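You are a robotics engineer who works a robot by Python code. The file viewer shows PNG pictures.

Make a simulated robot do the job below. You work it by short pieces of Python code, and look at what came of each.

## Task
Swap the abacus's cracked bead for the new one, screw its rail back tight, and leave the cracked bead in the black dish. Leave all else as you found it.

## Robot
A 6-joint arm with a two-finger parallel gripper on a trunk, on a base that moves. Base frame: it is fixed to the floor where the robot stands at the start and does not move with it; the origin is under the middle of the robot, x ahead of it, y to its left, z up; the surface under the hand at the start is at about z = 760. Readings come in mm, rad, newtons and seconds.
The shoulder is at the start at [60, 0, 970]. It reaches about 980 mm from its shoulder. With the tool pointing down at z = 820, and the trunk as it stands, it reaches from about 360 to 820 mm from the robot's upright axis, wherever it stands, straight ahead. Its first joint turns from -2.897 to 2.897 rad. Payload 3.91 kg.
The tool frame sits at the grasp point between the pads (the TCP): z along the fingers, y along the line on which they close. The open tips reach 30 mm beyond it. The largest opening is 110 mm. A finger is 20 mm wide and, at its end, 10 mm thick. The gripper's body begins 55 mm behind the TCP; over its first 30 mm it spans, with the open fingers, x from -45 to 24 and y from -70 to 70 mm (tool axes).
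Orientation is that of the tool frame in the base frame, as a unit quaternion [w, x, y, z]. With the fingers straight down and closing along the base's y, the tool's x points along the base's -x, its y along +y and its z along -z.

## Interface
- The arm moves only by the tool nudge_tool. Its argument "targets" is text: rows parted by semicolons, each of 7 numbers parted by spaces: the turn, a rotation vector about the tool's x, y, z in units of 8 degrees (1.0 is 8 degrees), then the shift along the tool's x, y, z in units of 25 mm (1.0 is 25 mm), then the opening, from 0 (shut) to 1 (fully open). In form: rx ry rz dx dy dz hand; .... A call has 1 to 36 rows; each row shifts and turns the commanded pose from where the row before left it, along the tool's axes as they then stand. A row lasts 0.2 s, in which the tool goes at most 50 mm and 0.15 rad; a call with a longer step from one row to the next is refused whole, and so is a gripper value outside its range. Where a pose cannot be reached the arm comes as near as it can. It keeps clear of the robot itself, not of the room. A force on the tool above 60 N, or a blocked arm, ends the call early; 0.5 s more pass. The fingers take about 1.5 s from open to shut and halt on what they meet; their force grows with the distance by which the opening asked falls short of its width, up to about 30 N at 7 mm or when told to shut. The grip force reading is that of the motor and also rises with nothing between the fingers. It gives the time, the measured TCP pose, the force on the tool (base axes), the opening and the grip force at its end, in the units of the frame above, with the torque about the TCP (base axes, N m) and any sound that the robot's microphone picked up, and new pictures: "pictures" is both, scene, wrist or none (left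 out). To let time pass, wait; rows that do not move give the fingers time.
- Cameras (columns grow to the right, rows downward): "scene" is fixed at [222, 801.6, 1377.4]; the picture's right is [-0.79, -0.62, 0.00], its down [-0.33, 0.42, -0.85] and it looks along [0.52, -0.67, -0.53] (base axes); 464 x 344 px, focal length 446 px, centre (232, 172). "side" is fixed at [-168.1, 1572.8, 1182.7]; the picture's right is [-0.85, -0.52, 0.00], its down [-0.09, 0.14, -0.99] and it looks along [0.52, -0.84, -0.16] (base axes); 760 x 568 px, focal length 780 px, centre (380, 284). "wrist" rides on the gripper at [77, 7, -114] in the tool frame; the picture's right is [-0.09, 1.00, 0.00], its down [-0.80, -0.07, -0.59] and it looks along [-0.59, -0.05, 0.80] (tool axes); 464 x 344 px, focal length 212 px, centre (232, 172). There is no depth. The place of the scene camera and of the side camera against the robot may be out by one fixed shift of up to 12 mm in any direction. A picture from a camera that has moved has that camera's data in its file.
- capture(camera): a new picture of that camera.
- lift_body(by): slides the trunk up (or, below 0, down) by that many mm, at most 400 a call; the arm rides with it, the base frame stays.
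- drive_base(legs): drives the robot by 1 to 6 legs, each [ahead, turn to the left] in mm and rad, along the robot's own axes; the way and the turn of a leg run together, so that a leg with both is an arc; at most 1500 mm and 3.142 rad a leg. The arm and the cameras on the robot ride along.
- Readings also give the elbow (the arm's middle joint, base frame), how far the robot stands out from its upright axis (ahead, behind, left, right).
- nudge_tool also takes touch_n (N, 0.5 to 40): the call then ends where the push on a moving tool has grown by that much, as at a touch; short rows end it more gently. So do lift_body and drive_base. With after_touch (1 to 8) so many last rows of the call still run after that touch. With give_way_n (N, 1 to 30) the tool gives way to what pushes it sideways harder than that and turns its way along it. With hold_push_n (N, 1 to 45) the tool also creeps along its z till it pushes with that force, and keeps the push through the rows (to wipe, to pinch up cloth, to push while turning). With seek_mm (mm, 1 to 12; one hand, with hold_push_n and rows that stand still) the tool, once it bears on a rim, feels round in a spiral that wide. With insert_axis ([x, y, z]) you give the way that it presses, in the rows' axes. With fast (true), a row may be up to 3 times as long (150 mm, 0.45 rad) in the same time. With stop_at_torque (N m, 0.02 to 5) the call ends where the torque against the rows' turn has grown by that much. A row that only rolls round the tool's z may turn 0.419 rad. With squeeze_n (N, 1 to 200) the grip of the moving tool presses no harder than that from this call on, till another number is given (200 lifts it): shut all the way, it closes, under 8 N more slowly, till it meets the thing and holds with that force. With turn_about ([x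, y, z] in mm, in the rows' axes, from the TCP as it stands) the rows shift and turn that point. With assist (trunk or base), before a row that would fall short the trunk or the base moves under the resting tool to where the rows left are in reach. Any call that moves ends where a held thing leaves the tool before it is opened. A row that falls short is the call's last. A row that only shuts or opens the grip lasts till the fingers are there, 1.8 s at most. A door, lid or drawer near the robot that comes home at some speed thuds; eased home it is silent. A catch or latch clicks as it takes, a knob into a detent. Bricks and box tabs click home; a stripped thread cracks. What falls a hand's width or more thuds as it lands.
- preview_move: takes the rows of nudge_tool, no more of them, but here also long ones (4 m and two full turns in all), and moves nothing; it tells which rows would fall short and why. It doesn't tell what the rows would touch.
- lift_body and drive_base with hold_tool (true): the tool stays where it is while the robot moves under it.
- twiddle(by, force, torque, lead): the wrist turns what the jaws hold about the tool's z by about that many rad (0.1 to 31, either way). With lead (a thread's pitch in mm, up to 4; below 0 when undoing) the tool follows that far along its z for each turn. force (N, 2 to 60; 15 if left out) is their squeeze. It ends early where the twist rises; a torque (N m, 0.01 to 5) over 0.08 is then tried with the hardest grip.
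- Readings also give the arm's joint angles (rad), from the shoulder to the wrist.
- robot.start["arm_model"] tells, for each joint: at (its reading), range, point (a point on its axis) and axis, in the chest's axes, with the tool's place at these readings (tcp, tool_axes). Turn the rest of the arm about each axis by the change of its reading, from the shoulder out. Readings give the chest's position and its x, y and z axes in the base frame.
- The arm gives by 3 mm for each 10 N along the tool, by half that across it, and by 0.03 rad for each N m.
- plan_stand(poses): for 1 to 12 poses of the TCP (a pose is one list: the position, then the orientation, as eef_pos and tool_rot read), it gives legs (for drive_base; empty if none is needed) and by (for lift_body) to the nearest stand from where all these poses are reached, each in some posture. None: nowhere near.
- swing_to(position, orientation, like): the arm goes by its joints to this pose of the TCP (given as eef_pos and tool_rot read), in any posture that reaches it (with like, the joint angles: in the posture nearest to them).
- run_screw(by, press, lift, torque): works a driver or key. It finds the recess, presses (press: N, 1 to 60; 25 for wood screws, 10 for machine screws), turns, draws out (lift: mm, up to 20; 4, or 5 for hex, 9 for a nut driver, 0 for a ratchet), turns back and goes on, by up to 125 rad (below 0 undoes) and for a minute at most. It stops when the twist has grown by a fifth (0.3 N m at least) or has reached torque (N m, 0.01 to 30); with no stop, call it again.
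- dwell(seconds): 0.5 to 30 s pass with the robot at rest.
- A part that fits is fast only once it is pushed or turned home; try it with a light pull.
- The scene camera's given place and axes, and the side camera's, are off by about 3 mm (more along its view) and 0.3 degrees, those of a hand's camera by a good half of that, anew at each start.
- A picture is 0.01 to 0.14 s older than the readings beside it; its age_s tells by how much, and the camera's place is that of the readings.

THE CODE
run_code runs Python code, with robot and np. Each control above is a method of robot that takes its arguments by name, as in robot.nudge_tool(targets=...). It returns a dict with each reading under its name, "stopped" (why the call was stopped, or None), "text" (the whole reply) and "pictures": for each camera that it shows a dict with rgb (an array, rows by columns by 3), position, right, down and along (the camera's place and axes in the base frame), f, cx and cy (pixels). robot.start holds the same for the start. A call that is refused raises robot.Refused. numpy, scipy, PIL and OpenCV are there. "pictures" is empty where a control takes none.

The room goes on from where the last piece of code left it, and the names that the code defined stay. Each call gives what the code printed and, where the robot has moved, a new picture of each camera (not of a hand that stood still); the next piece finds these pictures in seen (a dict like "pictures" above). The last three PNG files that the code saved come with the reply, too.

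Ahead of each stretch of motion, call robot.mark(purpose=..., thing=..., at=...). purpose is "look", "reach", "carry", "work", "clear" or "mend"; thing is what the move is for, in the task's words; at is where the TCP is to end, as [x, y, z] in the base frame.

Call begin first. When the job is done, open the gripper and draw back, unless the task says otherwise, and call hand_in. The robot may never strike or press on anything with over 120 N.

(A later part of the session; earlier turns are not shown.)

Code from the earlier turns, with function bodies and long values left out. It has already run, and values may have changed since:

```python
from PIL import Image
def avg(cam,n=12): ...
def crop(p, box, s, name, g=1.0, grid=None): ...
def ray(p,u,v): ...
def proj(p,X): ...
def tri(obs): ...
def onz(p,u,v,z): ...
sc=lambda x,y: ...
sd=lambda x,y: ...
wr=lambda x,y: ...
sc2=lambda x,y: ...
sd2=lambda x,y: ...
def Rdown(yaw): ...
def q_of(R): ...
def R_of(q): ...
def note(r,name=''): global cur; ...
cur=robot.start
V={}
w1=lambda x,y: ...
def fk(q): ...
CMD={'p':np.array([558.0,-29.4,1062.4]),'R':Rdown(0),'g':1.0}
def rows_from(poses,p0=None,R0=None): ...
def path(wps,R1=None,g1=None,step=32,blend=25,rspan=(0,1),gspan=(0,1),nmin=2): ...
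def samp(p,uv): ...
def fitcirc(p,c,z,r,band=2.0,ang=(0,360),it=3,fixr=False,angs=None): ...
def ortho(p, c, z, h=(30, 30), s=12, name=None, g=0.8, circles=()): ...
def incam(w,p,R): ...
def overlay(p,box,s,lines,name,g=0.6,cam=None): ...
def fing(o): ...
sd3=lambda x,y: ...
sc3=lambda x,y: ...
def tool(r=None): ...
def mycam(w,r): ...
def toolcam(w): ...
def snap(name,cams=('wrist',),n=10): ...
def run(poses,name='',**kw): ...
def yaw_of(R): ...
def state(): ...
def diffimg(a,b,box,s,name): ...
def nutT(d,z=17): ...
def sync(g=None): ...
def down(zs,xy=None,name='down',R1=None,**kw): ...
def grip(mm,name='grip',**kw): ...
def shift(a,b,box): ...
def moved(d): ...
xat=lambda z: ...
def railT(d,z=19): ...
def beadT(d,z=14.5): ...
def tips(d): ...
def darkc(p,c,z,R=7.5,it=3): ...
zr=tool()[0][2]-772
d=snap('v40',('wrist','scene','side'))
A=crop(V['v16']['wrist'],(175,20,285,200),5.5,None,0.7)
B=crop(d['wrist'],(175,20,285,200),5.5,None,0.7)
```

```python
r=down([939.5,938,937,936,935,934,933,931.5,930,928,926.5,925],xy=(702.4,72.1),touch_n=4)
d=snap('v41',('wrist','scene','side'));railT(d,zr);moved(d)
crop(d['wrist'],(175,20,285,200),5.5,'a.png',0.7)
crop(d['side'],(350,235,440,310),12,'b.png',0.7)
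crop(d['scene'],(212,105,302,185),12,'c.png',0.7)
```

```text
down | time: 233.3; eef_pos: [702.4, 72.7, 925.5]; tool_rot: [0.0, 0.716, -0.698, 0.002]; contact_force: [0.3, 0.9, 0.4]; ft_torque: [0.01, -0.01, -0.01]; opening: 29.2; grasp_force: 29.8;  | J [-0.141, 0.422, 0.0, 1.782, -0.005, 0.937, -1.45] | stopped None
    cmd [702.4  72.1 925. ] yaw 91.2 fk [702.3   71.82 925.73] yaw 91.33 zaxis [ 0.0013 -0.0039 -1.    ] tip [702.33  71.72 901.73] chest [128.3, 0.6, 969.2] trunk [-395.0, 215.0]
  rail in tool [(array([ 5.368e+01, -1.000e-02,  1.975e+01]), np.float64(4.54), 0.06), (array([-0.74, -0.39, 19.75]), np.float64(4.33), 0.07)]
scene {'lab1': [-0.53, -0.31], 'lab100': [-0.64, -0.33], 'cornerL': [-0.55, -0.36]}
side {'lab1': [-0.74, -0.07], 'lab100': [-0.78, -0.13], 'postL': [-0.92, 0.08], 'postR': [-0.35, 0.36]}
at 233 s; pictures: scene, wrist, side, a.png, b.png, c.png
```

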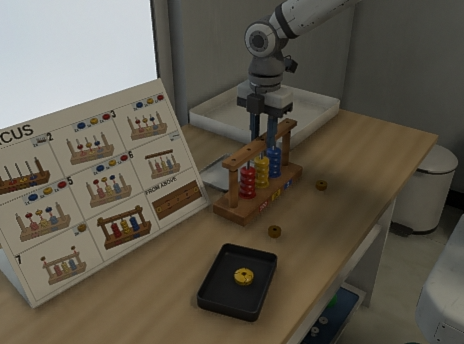

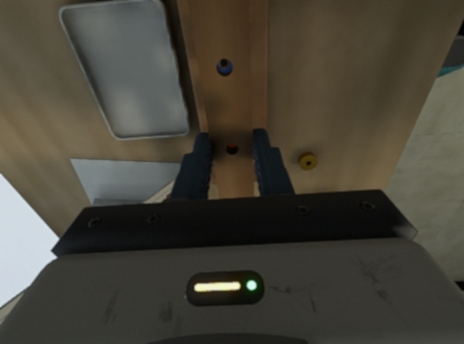

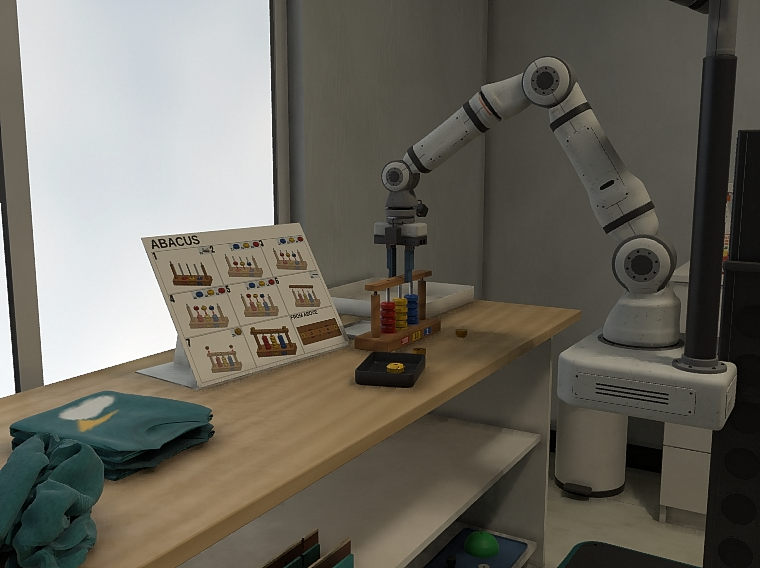

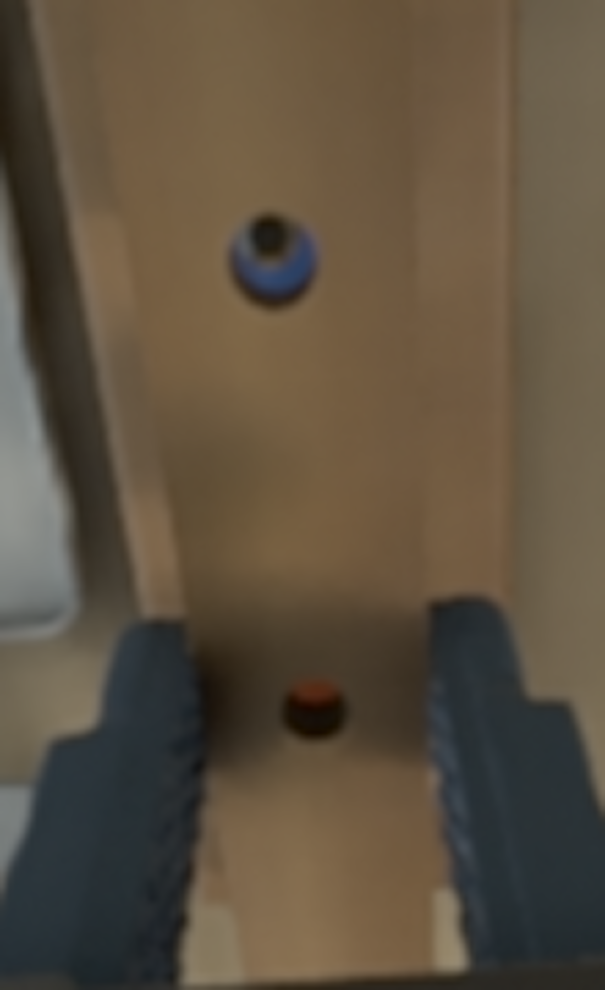

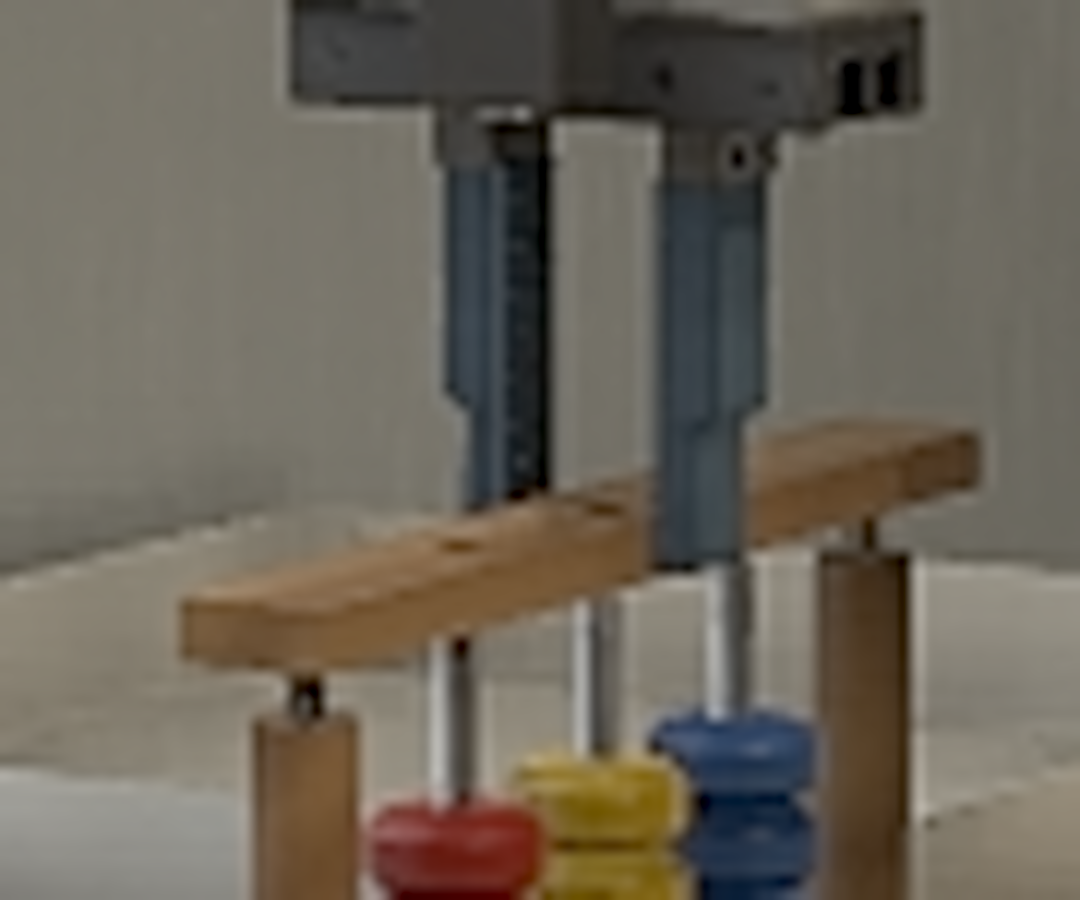

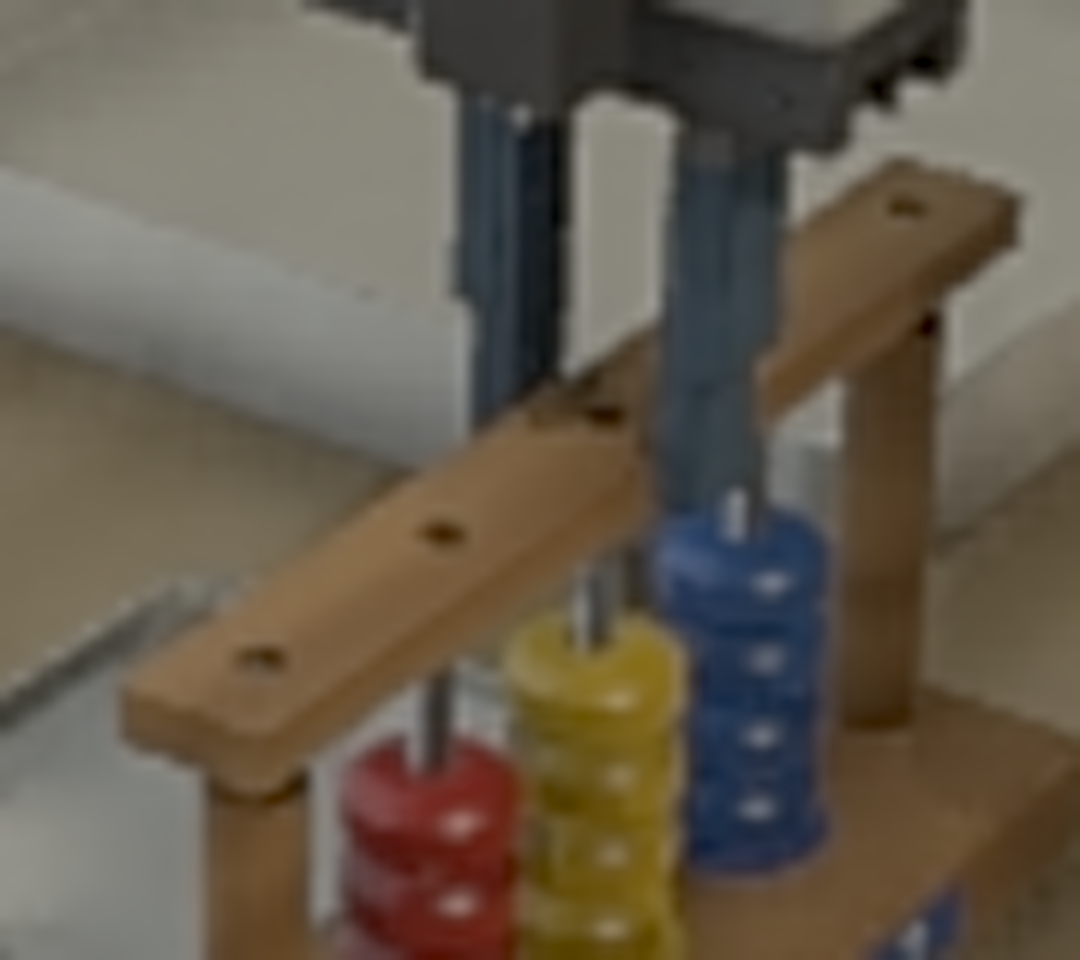

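```python
r=down([923.5,922,920.5,919,917.5,916,915,914,913,912,911,910,909],xy=(702.7,72.5),touch_n=6)
d=snap('v42',('wrist','scene','side'));railT(d,zr);moved(d)
A=crop(V['v15']['wrist'],(175,20,285,200),5.5,None,0.7);B=crop(d['wrist'],(175,20,285,200),5.5,None,0.7);Image.fromarray(np.hstack([A,B])).save('a.png')
crop(d['side'],(350,235,440,310),12,'b.png',0.7)
```

```text
down | time: 236.2; eef_pos: [704.0, 72.8, 914.2]; tool_rot: [0.0, 0.716, -0.698, 0.002]; contact_force: [-0.2, -0.1, 0.9]; ft_torque: [-0.16, 0.03, -0.02]; opening: 29.2; grasp_force: 30.2;  | J [-0.141, 0.44, 0.0, 1.789, -0.005, 0.911, -1.45] | stopped stopped in row 12: the force on the tool changed by as much as was asked; the commanded pose now lies on the row's line, as far along as the tool got
    stopped in row 12: the force on the tool changed by as much as was asked; the commanded pose now lies on the row's line, as far along as the tool got
    cmd [702.7  72.5 909. ] yaw 91.2 fk [703.94  72.06 914.15] yaw 91.34 zaxis [ 0.0022 -0.0037 -1.    ] tip [703.99  71.98 890.15] chest [128.1, 0.6, 969.1] trunk [-395.0, 215.0]
  rail in tool [(array([ 5.371e+01, -3.000e-02,  1.975e+01]), np.float64(4.49), 0.0), (array([-0.88, -0.31, 19.75]), np.float64(4.2), 0.12)]
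scene {'lab1': [-0.53, -0.32], 'lab100': [-0.64, -0.33], 'cornerL': [-0.58, -0.39]}
side {'lab1': [-0.74, -0.05], 'lab100': [-0.78, -0.13], 'postL': [-0.94, 0.05], 'postR': [-0.36, 0.49]}
at 236 s; pictures: scene, wrist, side, a.png, b.png
```

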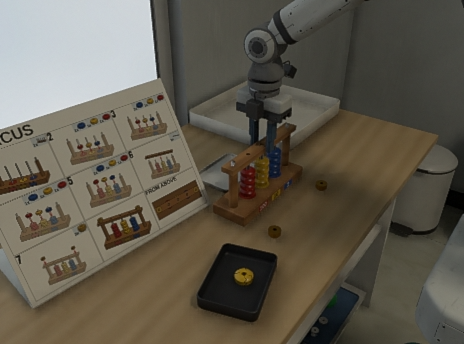

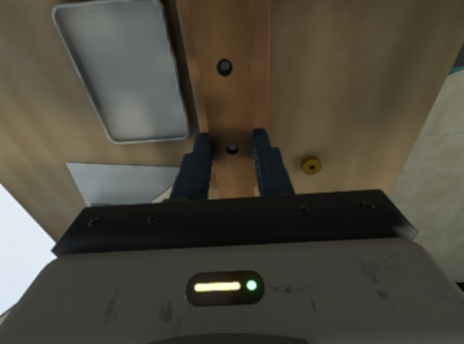

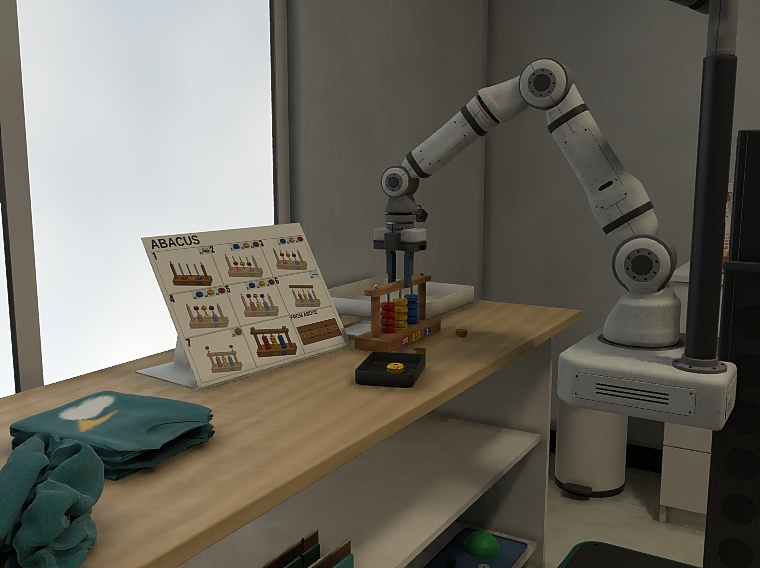

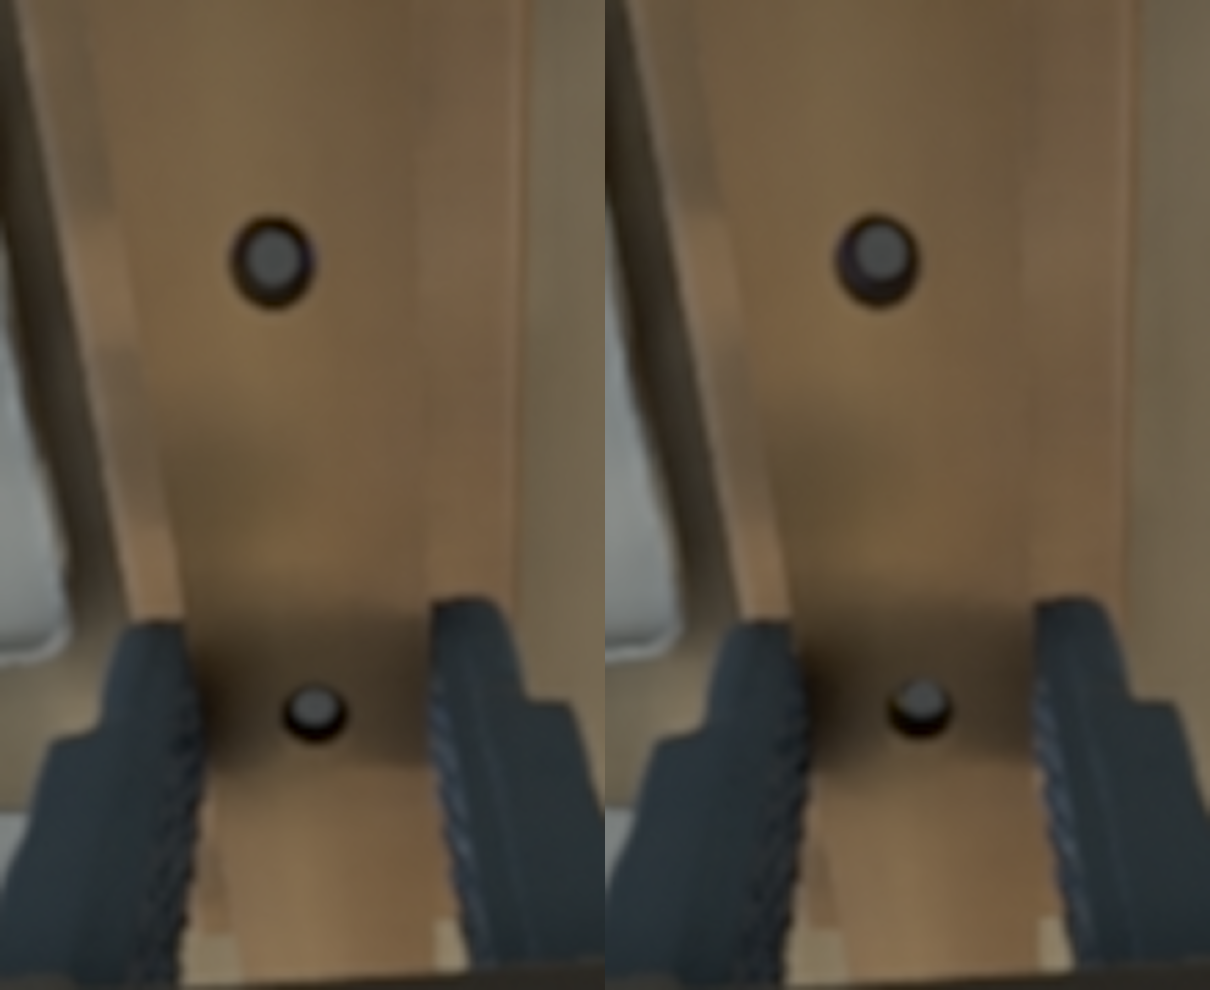

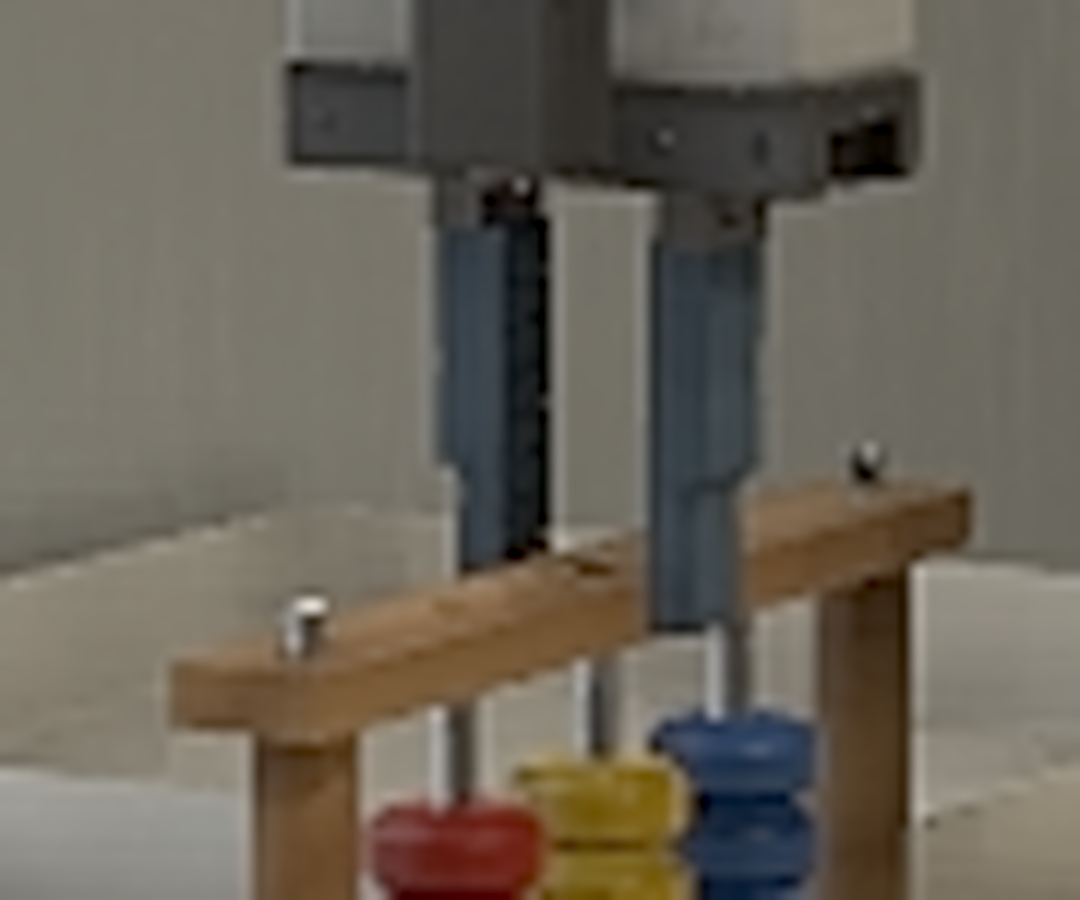

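```python
robot.mark(purpose='clear',thing="the rail",at=[703,72.5,914])
grip(44,'open')
CMD['p'][2]=tool()[0][2]-0.5
robot.mark(purpose='reach',thing="the rail's left nut",at=[594.7,177.8,794])
r=run(path([[702.7,72.5,965],[594.9,177.9,945],[594.9,177.9,794.5]],blend=40,g1=40/110),'to nutL')
d=snap('v43',('wrist','scene','side'));zn=tool()[0][2]-776.9;print(zn);nutT(d,zn);nutT(V['v11'],17)
crop(d['wrist'],(160,100,300,200),7,'a.png',0.6)
crop(d['scene'],(212,105,302,185),12,'c.png',0.7)
```

```text
open | time: 237.0; eef_pos: [704.1, 72.9, 913.8]; tool_rot: [0.001, 0.716, -0.698, 0.001]; contact_force: [0.3, 0.0, 0.9]; mean force: [-0.24, 0.13, 0.46]; ft_torque: [-0.01, -0.01, -0.03]; opening: 44.5; grasp_force: 0.1;  | J [-0.141, 0.442, 0.0, 1.789, -0.005, 0.911, -1.45] | stopped None
    cmd [702.7   72.5  914.15] yaw 91.2 fk [703.82  72.05 913.11] yaw 91.34 zaxis [ 3.e-04 -4.e-03 -1.e+00] tip [703.83  71.95 889.11] chest [128.2, 0.6, 969.2] trunk [-395.0, 215.0]
to nutL | time: 240.1; eef_pos: [595.0, 176.3, 794.7]; tool_rot: [0.001, 0.715, -0.699, 0.0]; contact_force: [1.0, -0.4, -0.2]; ft_torque: [-0.02, -0.01, 0.02]; opening: 41.5; grasp_force: 0.0;  | J [-0.41, 0.503, 0.0, 2.115, 0.0, 0.524, -1.185] | stopped None
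    cmd [594.9 177.9 794.5] yaw 91.2 fk [595.12 176.5  795.45] yaw 91.39 zaxis [-3.e-04 -2.e-04 -1.e+00] tip [595.11 176.5  771.45] chest [128.0, 0.6, 969.2] trunk [-395.0, 215.0]
18.545300749797548
  nut in tool (array([-1.91,  0.14, 18.55]), np.float64(3.91), 0.0) (array([-1.73,  0.16, 18.55]), np.float64(13.71), 0.12)
  nut in tool (array([-0.31, -0.22, 17.  ]), np.float64(3.96), 0.01) (array([-0.18, -0.28, 17.  ]), np.float64(13.68), 0.14)
at 240 s; pictures: scene, wrist, side, a.png, c.png
```

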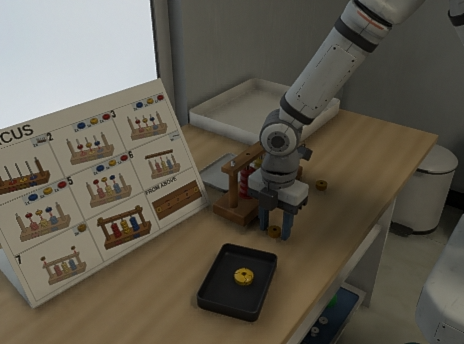

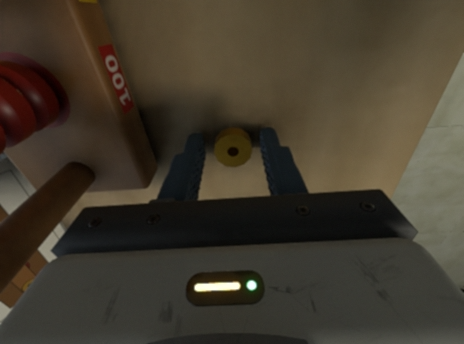

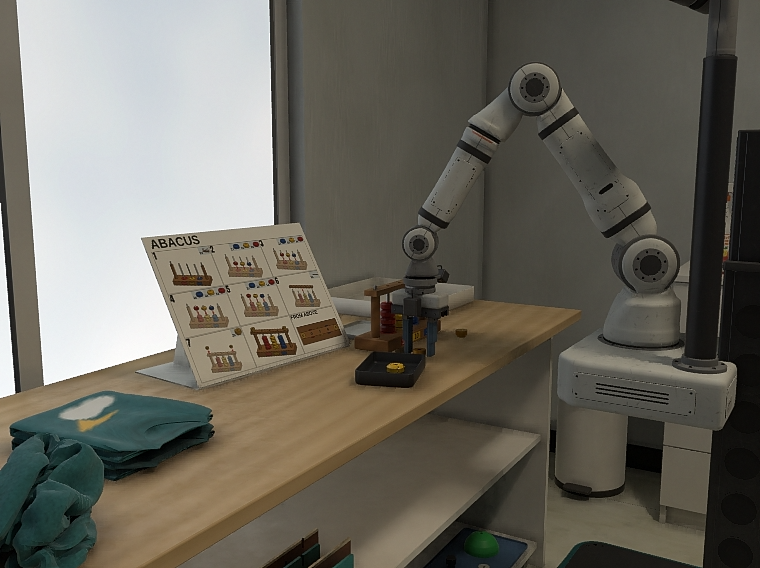

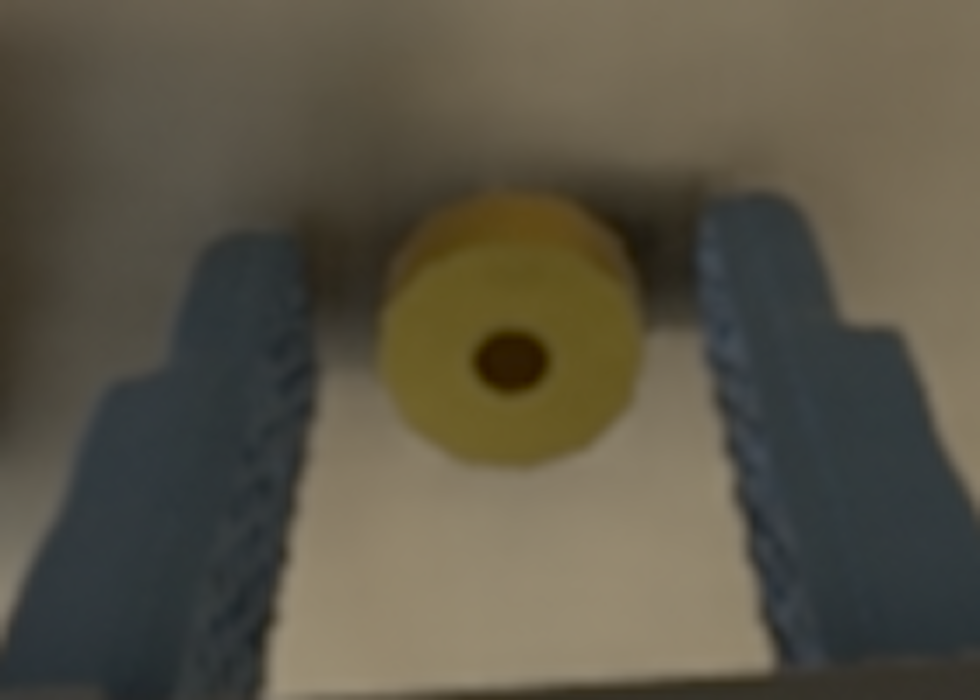

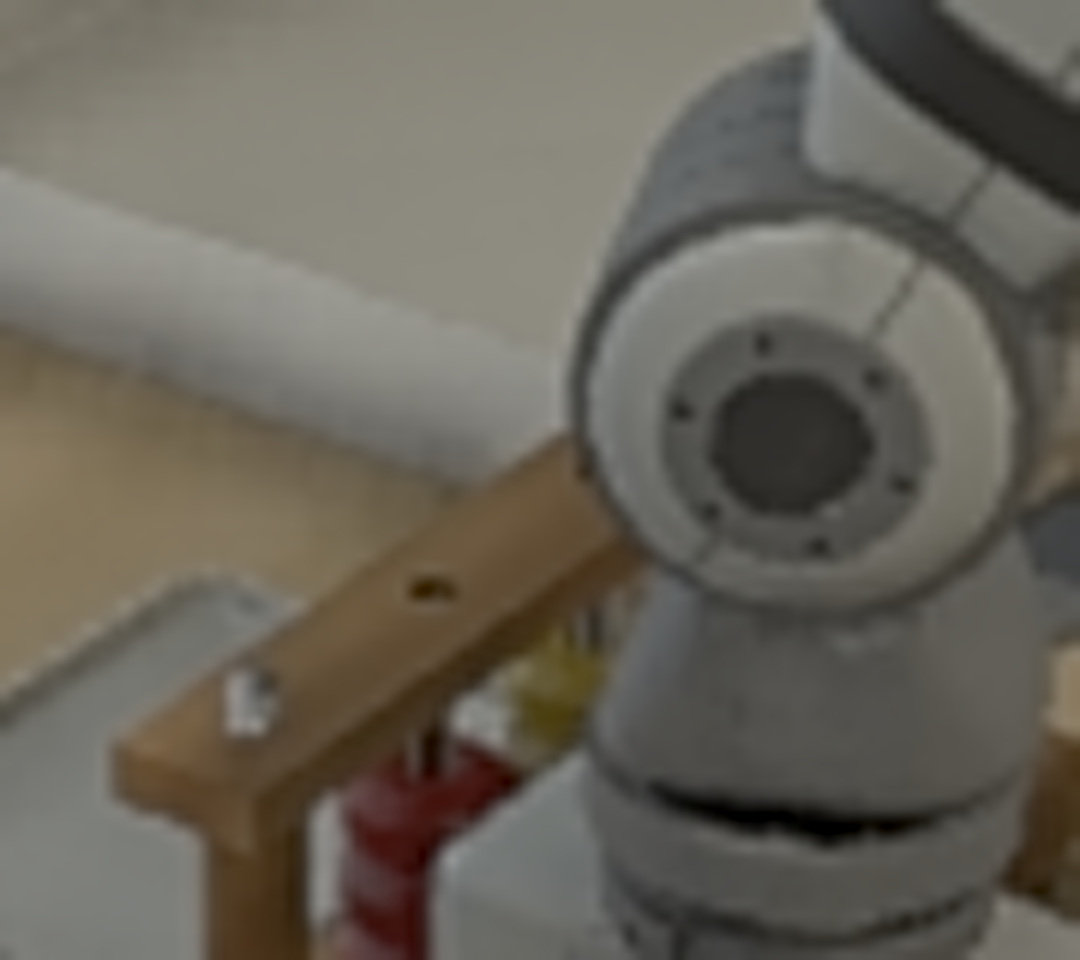

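```python
p=CMD['p']+[-0.3,1.3,-1.2]
r=run([(p,CMD['R'],36/110),(p,CMD['R'],0)],'close',squeeze_n=20)
assert 25<cur['opening']<29
d=snap('v44');zn=tool()[0][2]-776.9;print(zn);nutT(d,zn)
SL=np.array([700.9,180.7])
robot.mark(purpose='carry',thing="the rail's left nut",at=[*SL,934])
r=run(path([[p[0],p[1],945],[660,180,992],[*SL,982]],blend=45),'over studL')
d=snap('v45',('wrist','scene','side'));nutT(d,zn);moved(d)
crop(d['wrist'],(170,20,300,190),6,'a.png',0.7)
crop(d['side'],(345,225,435,305),12,'b.png',0.7)
w=d['w'];print(fitcirc(w,(702.5,127),893.5,4.5,band=2))
for z in(902,904,906):print(fitcirc(w,SL,z,3,band=1.5))
```

```text
close | time: 241.3; eef_pos: [594.6, 178.5, 793.9]; tool_rot: [0.0, 0.716, -0.698, 0.0]; contact_force: [-0.3, -0.5, 0.9]; ft_torque: [0.01, 0.05, 0.01]; opening: 27.2; grasp_force: 17.4;  | J [-0.414, 0.508, 0.0, 2.114, 0.0, 0.522, -1.182] | stopped None
    cmd [594.6 179.2 793.3] yaw 91.2 fk [594.45 178.14 793.44] yaw 91.45 zaxis [-0.0021 -0.001  -1.    ] tip [594.4  178.12 769.44] chest [128.1, 0.6, 969.2] trunk [-395.0, 215.0]
16.543631034817736
  nut in tool (array([ 0.27, -0.3 , 16.54]), np.float64(3.93), 0.01) (array([ 0.48, -0.31, 16.54]), np.float64(13.65), 0.13)
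over studL | time: 244.1; eef_pos: [701.8, 180.1, 983.2]; tool_rot: [0.0, 0.716, -0.698, 0.0]; contact_force: [0.5, -0.3, -0.9]; ft_torque: [-0.03, -0.03, -0.04]; opening: 27.1; grasp_force: 17.2;  | J [-0.339, 0.419, 0.0, 1.616, 0.0, 1.108, -1.255] | stopped None
    cmd [700.9 180.7 982. ] yaw 91.2 fk [701.99 180.83 982.95] yaw 91.34 zaxis [-1.2e-03 -5.0e-04 -1.0e+00] tip [701.96 180.82 958.95] chest [128.2, 0.7, 969.2] trunk [-395.0, 215.0]
  nut in tool (array([ 0.26, -0.27, 16.54]), np.float64(4.1), 0.01) (array([ 0.44, -0.33, 16.54]), np.float64(13.55), 0.13)
scene {'lab1': [-0.6, -0.27], 'lab100': [-0.64, -0.32], 'cornerL': [-0.61, -0.38]}
side {'lab1': [-0.71, -0.12], 'lab100': [-0.79, -0.12], 'postL': [-0.87, 0.05], 'postR': [-0.23, 6.73]}
(array([702.26, 127.25, 893.5 ]), np.float64(4.4), 0.06)
(array([701.52, 180.63, 902.  ]), np.float64(3.74), 0.21)
(array([701.28, 180.64, 904.  ]), np.float64(3.02), 0.15)
(array([701.25, 179.83, 906.  ]), np.float64(2.99), 0.14)
at 244 s; pictures: scene, wrist, side, a.png, b.png
```

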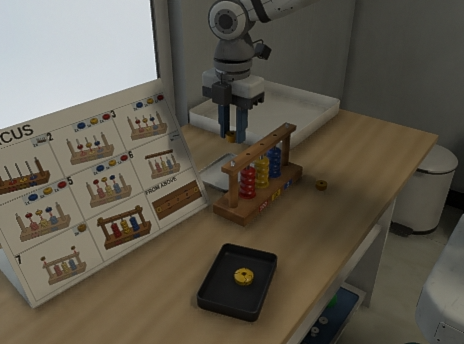

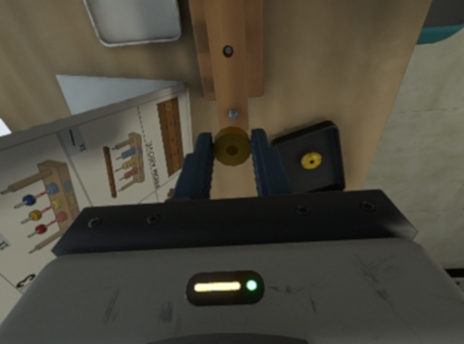

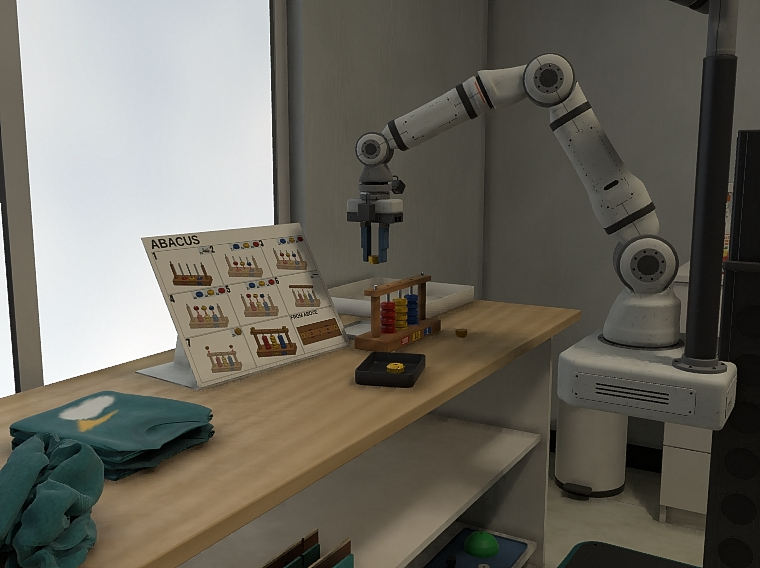

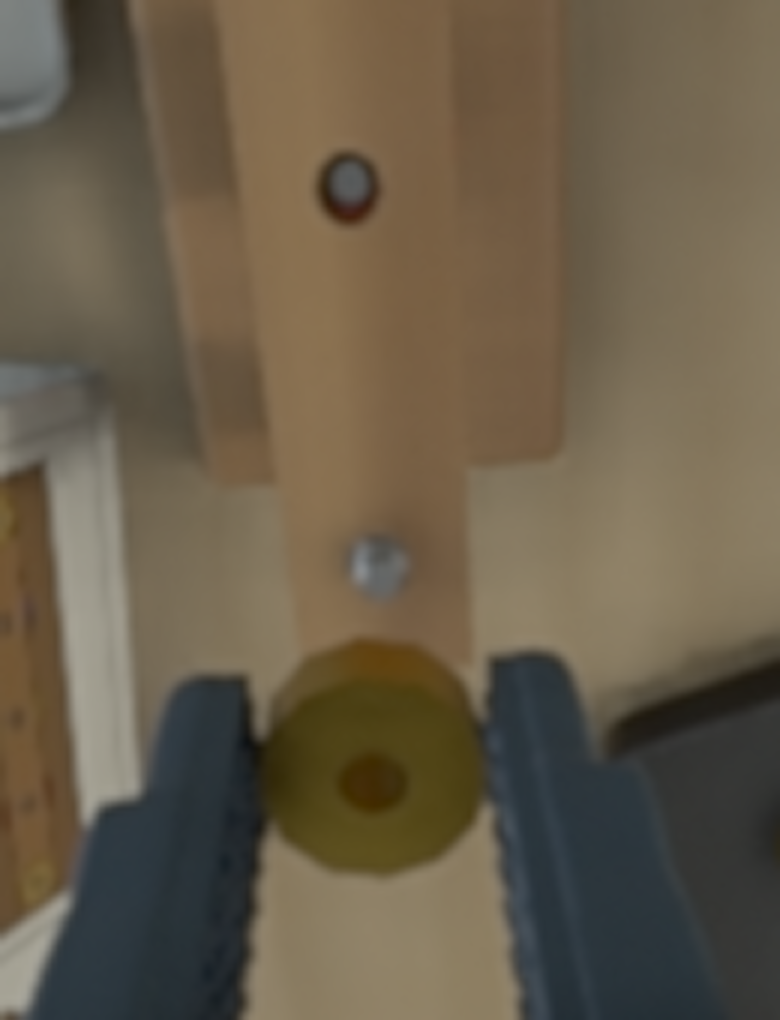

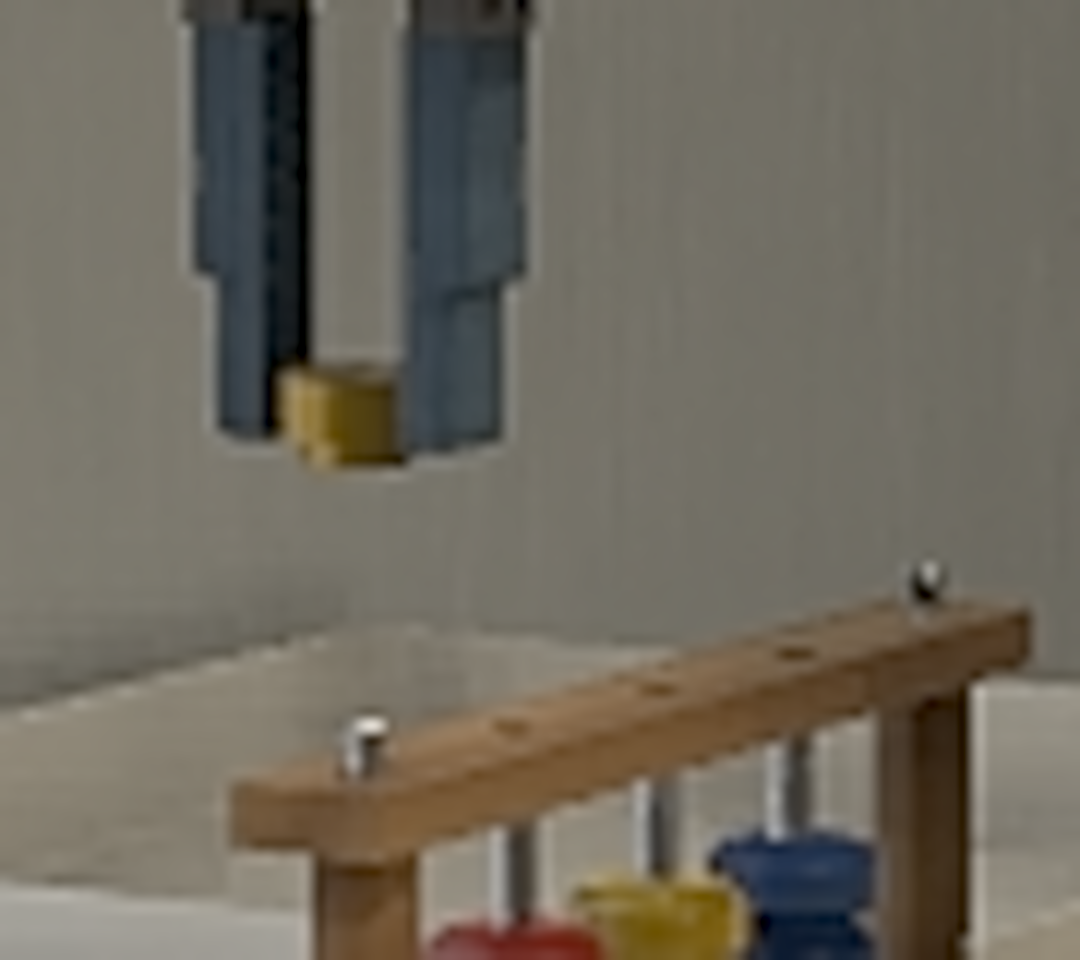

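```python
r=run(path([[700.6,180.8,941]],step=14),'lower nutL')
d=snap('v46',('wrist','scene','side'))
w=d['w'];print(fitcirc(w,(702.5,127),893.5,4.5,band=2))
crop(d['side'],(355,255,405,300),20,'b.png',0.7)
crop(d['scene'],(210,135,260,180),20,'c.png',0.7)
```

```text
lower nutL | time: 245.3; eef_pos: [701.7, 180.2, 941.2]; tool_rot: [0.0, 0.716, -0.698, 0.0]; contact_force: [0.2, 0.5, -1.2]; ft_torque: [0.05, -0.02, -0.03]; opening: 27.1; grasp_force: 17.4;  | J [-0.339, 0.459, 0.0, 1.672, 0.0, 1.011, -1.255] | stopped None
    cmd [700.6 180.8 941. ] yaw 91.2 fk [701.81 180.77 942.05] yaw 91.34 zaxis [-3.e-04 -1.e-04 -1.e+00] tip [701.81 180.76 918.05] chest [128.3, 0.7, 969.2] trunk [-395.0, 215.0]
(array([702.47, 127.32, 893.5 ]), np.float64(4.45), 0.0)
at 245 s; pictures: scene, wrist, side, b.png, c.png
```

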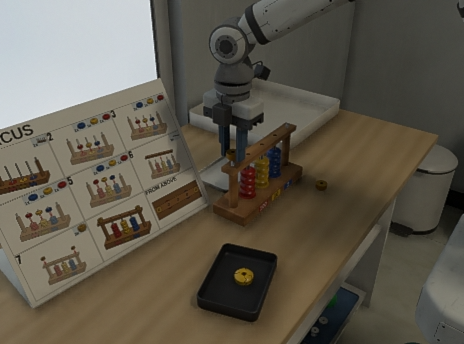

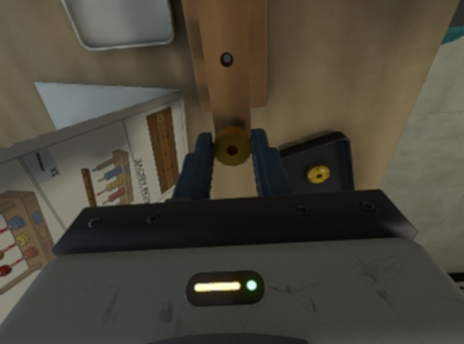

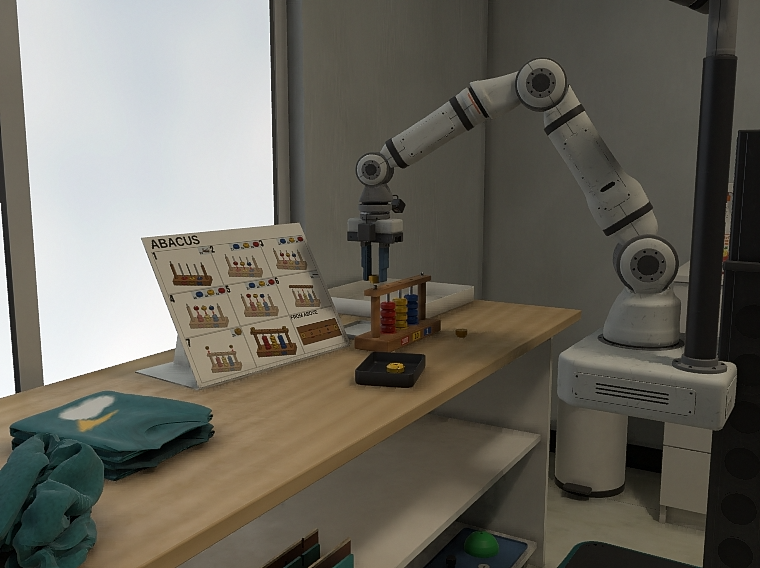

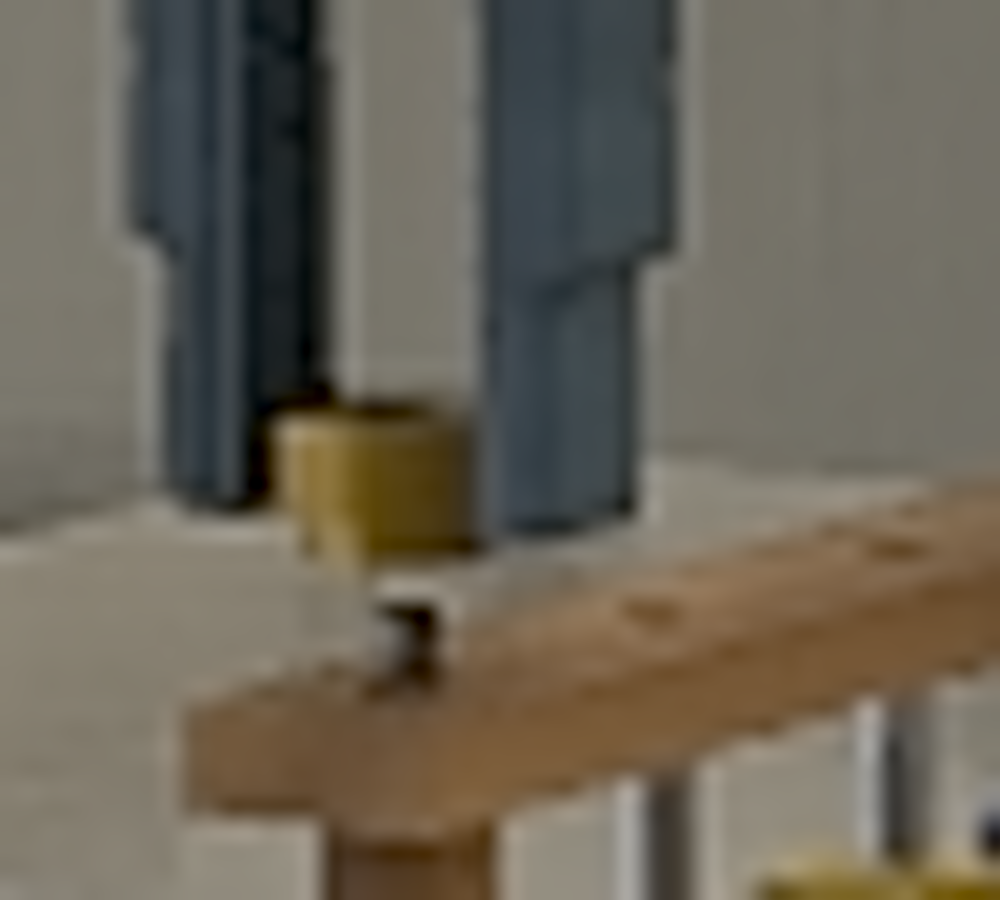

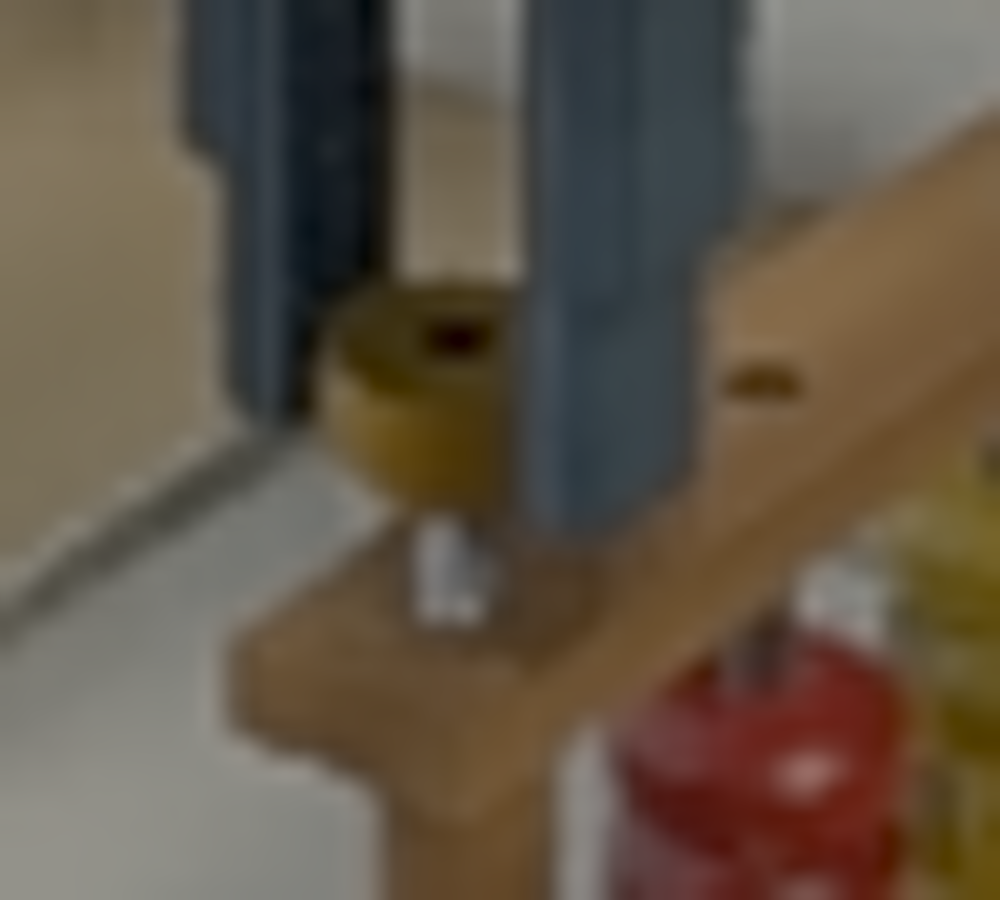

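```python
r=down([939.5,938,937,936,935,934,933,932,931,930,929],xy=(700.15,180.8),touch_n=3)
d=snap('v47',('wrist','scene','side'));nutT(d,zn)
crop(d['wrist'],(160,100,300,200),7,'a.png',0.6)
crop(d['side'],(355,255,405,300),20,'b.png',0.7)
```

```text
down | time: 247.8; eef_pos: [701.7, 180.6, 933.7]; tool_rot: [0.001, 0.716, -0.698, 0.0]; contact_force: [0.1, -0.7, 0.4]; ft_torque: [0.0, 0.02, 0.04]; opening: 27.1; grasp_force: 17.1;  | J [-0.34, 0.468, 0.0, 1.686, 0.0, 0.99, -1.255] | stopped stopped in row 10: the force on the tool changed by as much as was asked; the commanded pose now lies on the row's line, as far along as the tool got
    stopped in row 10: the force on the tool changed by as much as was asked; the commanded pose now lies on the row's line, as far along as the tool got
    cmd [700.15 180.8  929.  ] yaw 91.2 fk [700.49 180.88 932.51] yaw 91.39 zaxis [-2.2e-03 -8.0e-04 -1.0e+00] tip [700.44 180.86 908.51] chest [128.1, 0.6, 969.2] trunk [-395.0, 215.0]
  nut in tool (array([ 0.33, -0.2 , 16.54]), np.float64(3.84), 0.01) (array([ 0.45, -0.28, 16.54]), np.float64(13.55), 0.11)
at 248 s; pictures: scene, wrist, side, a.png, b.png
```

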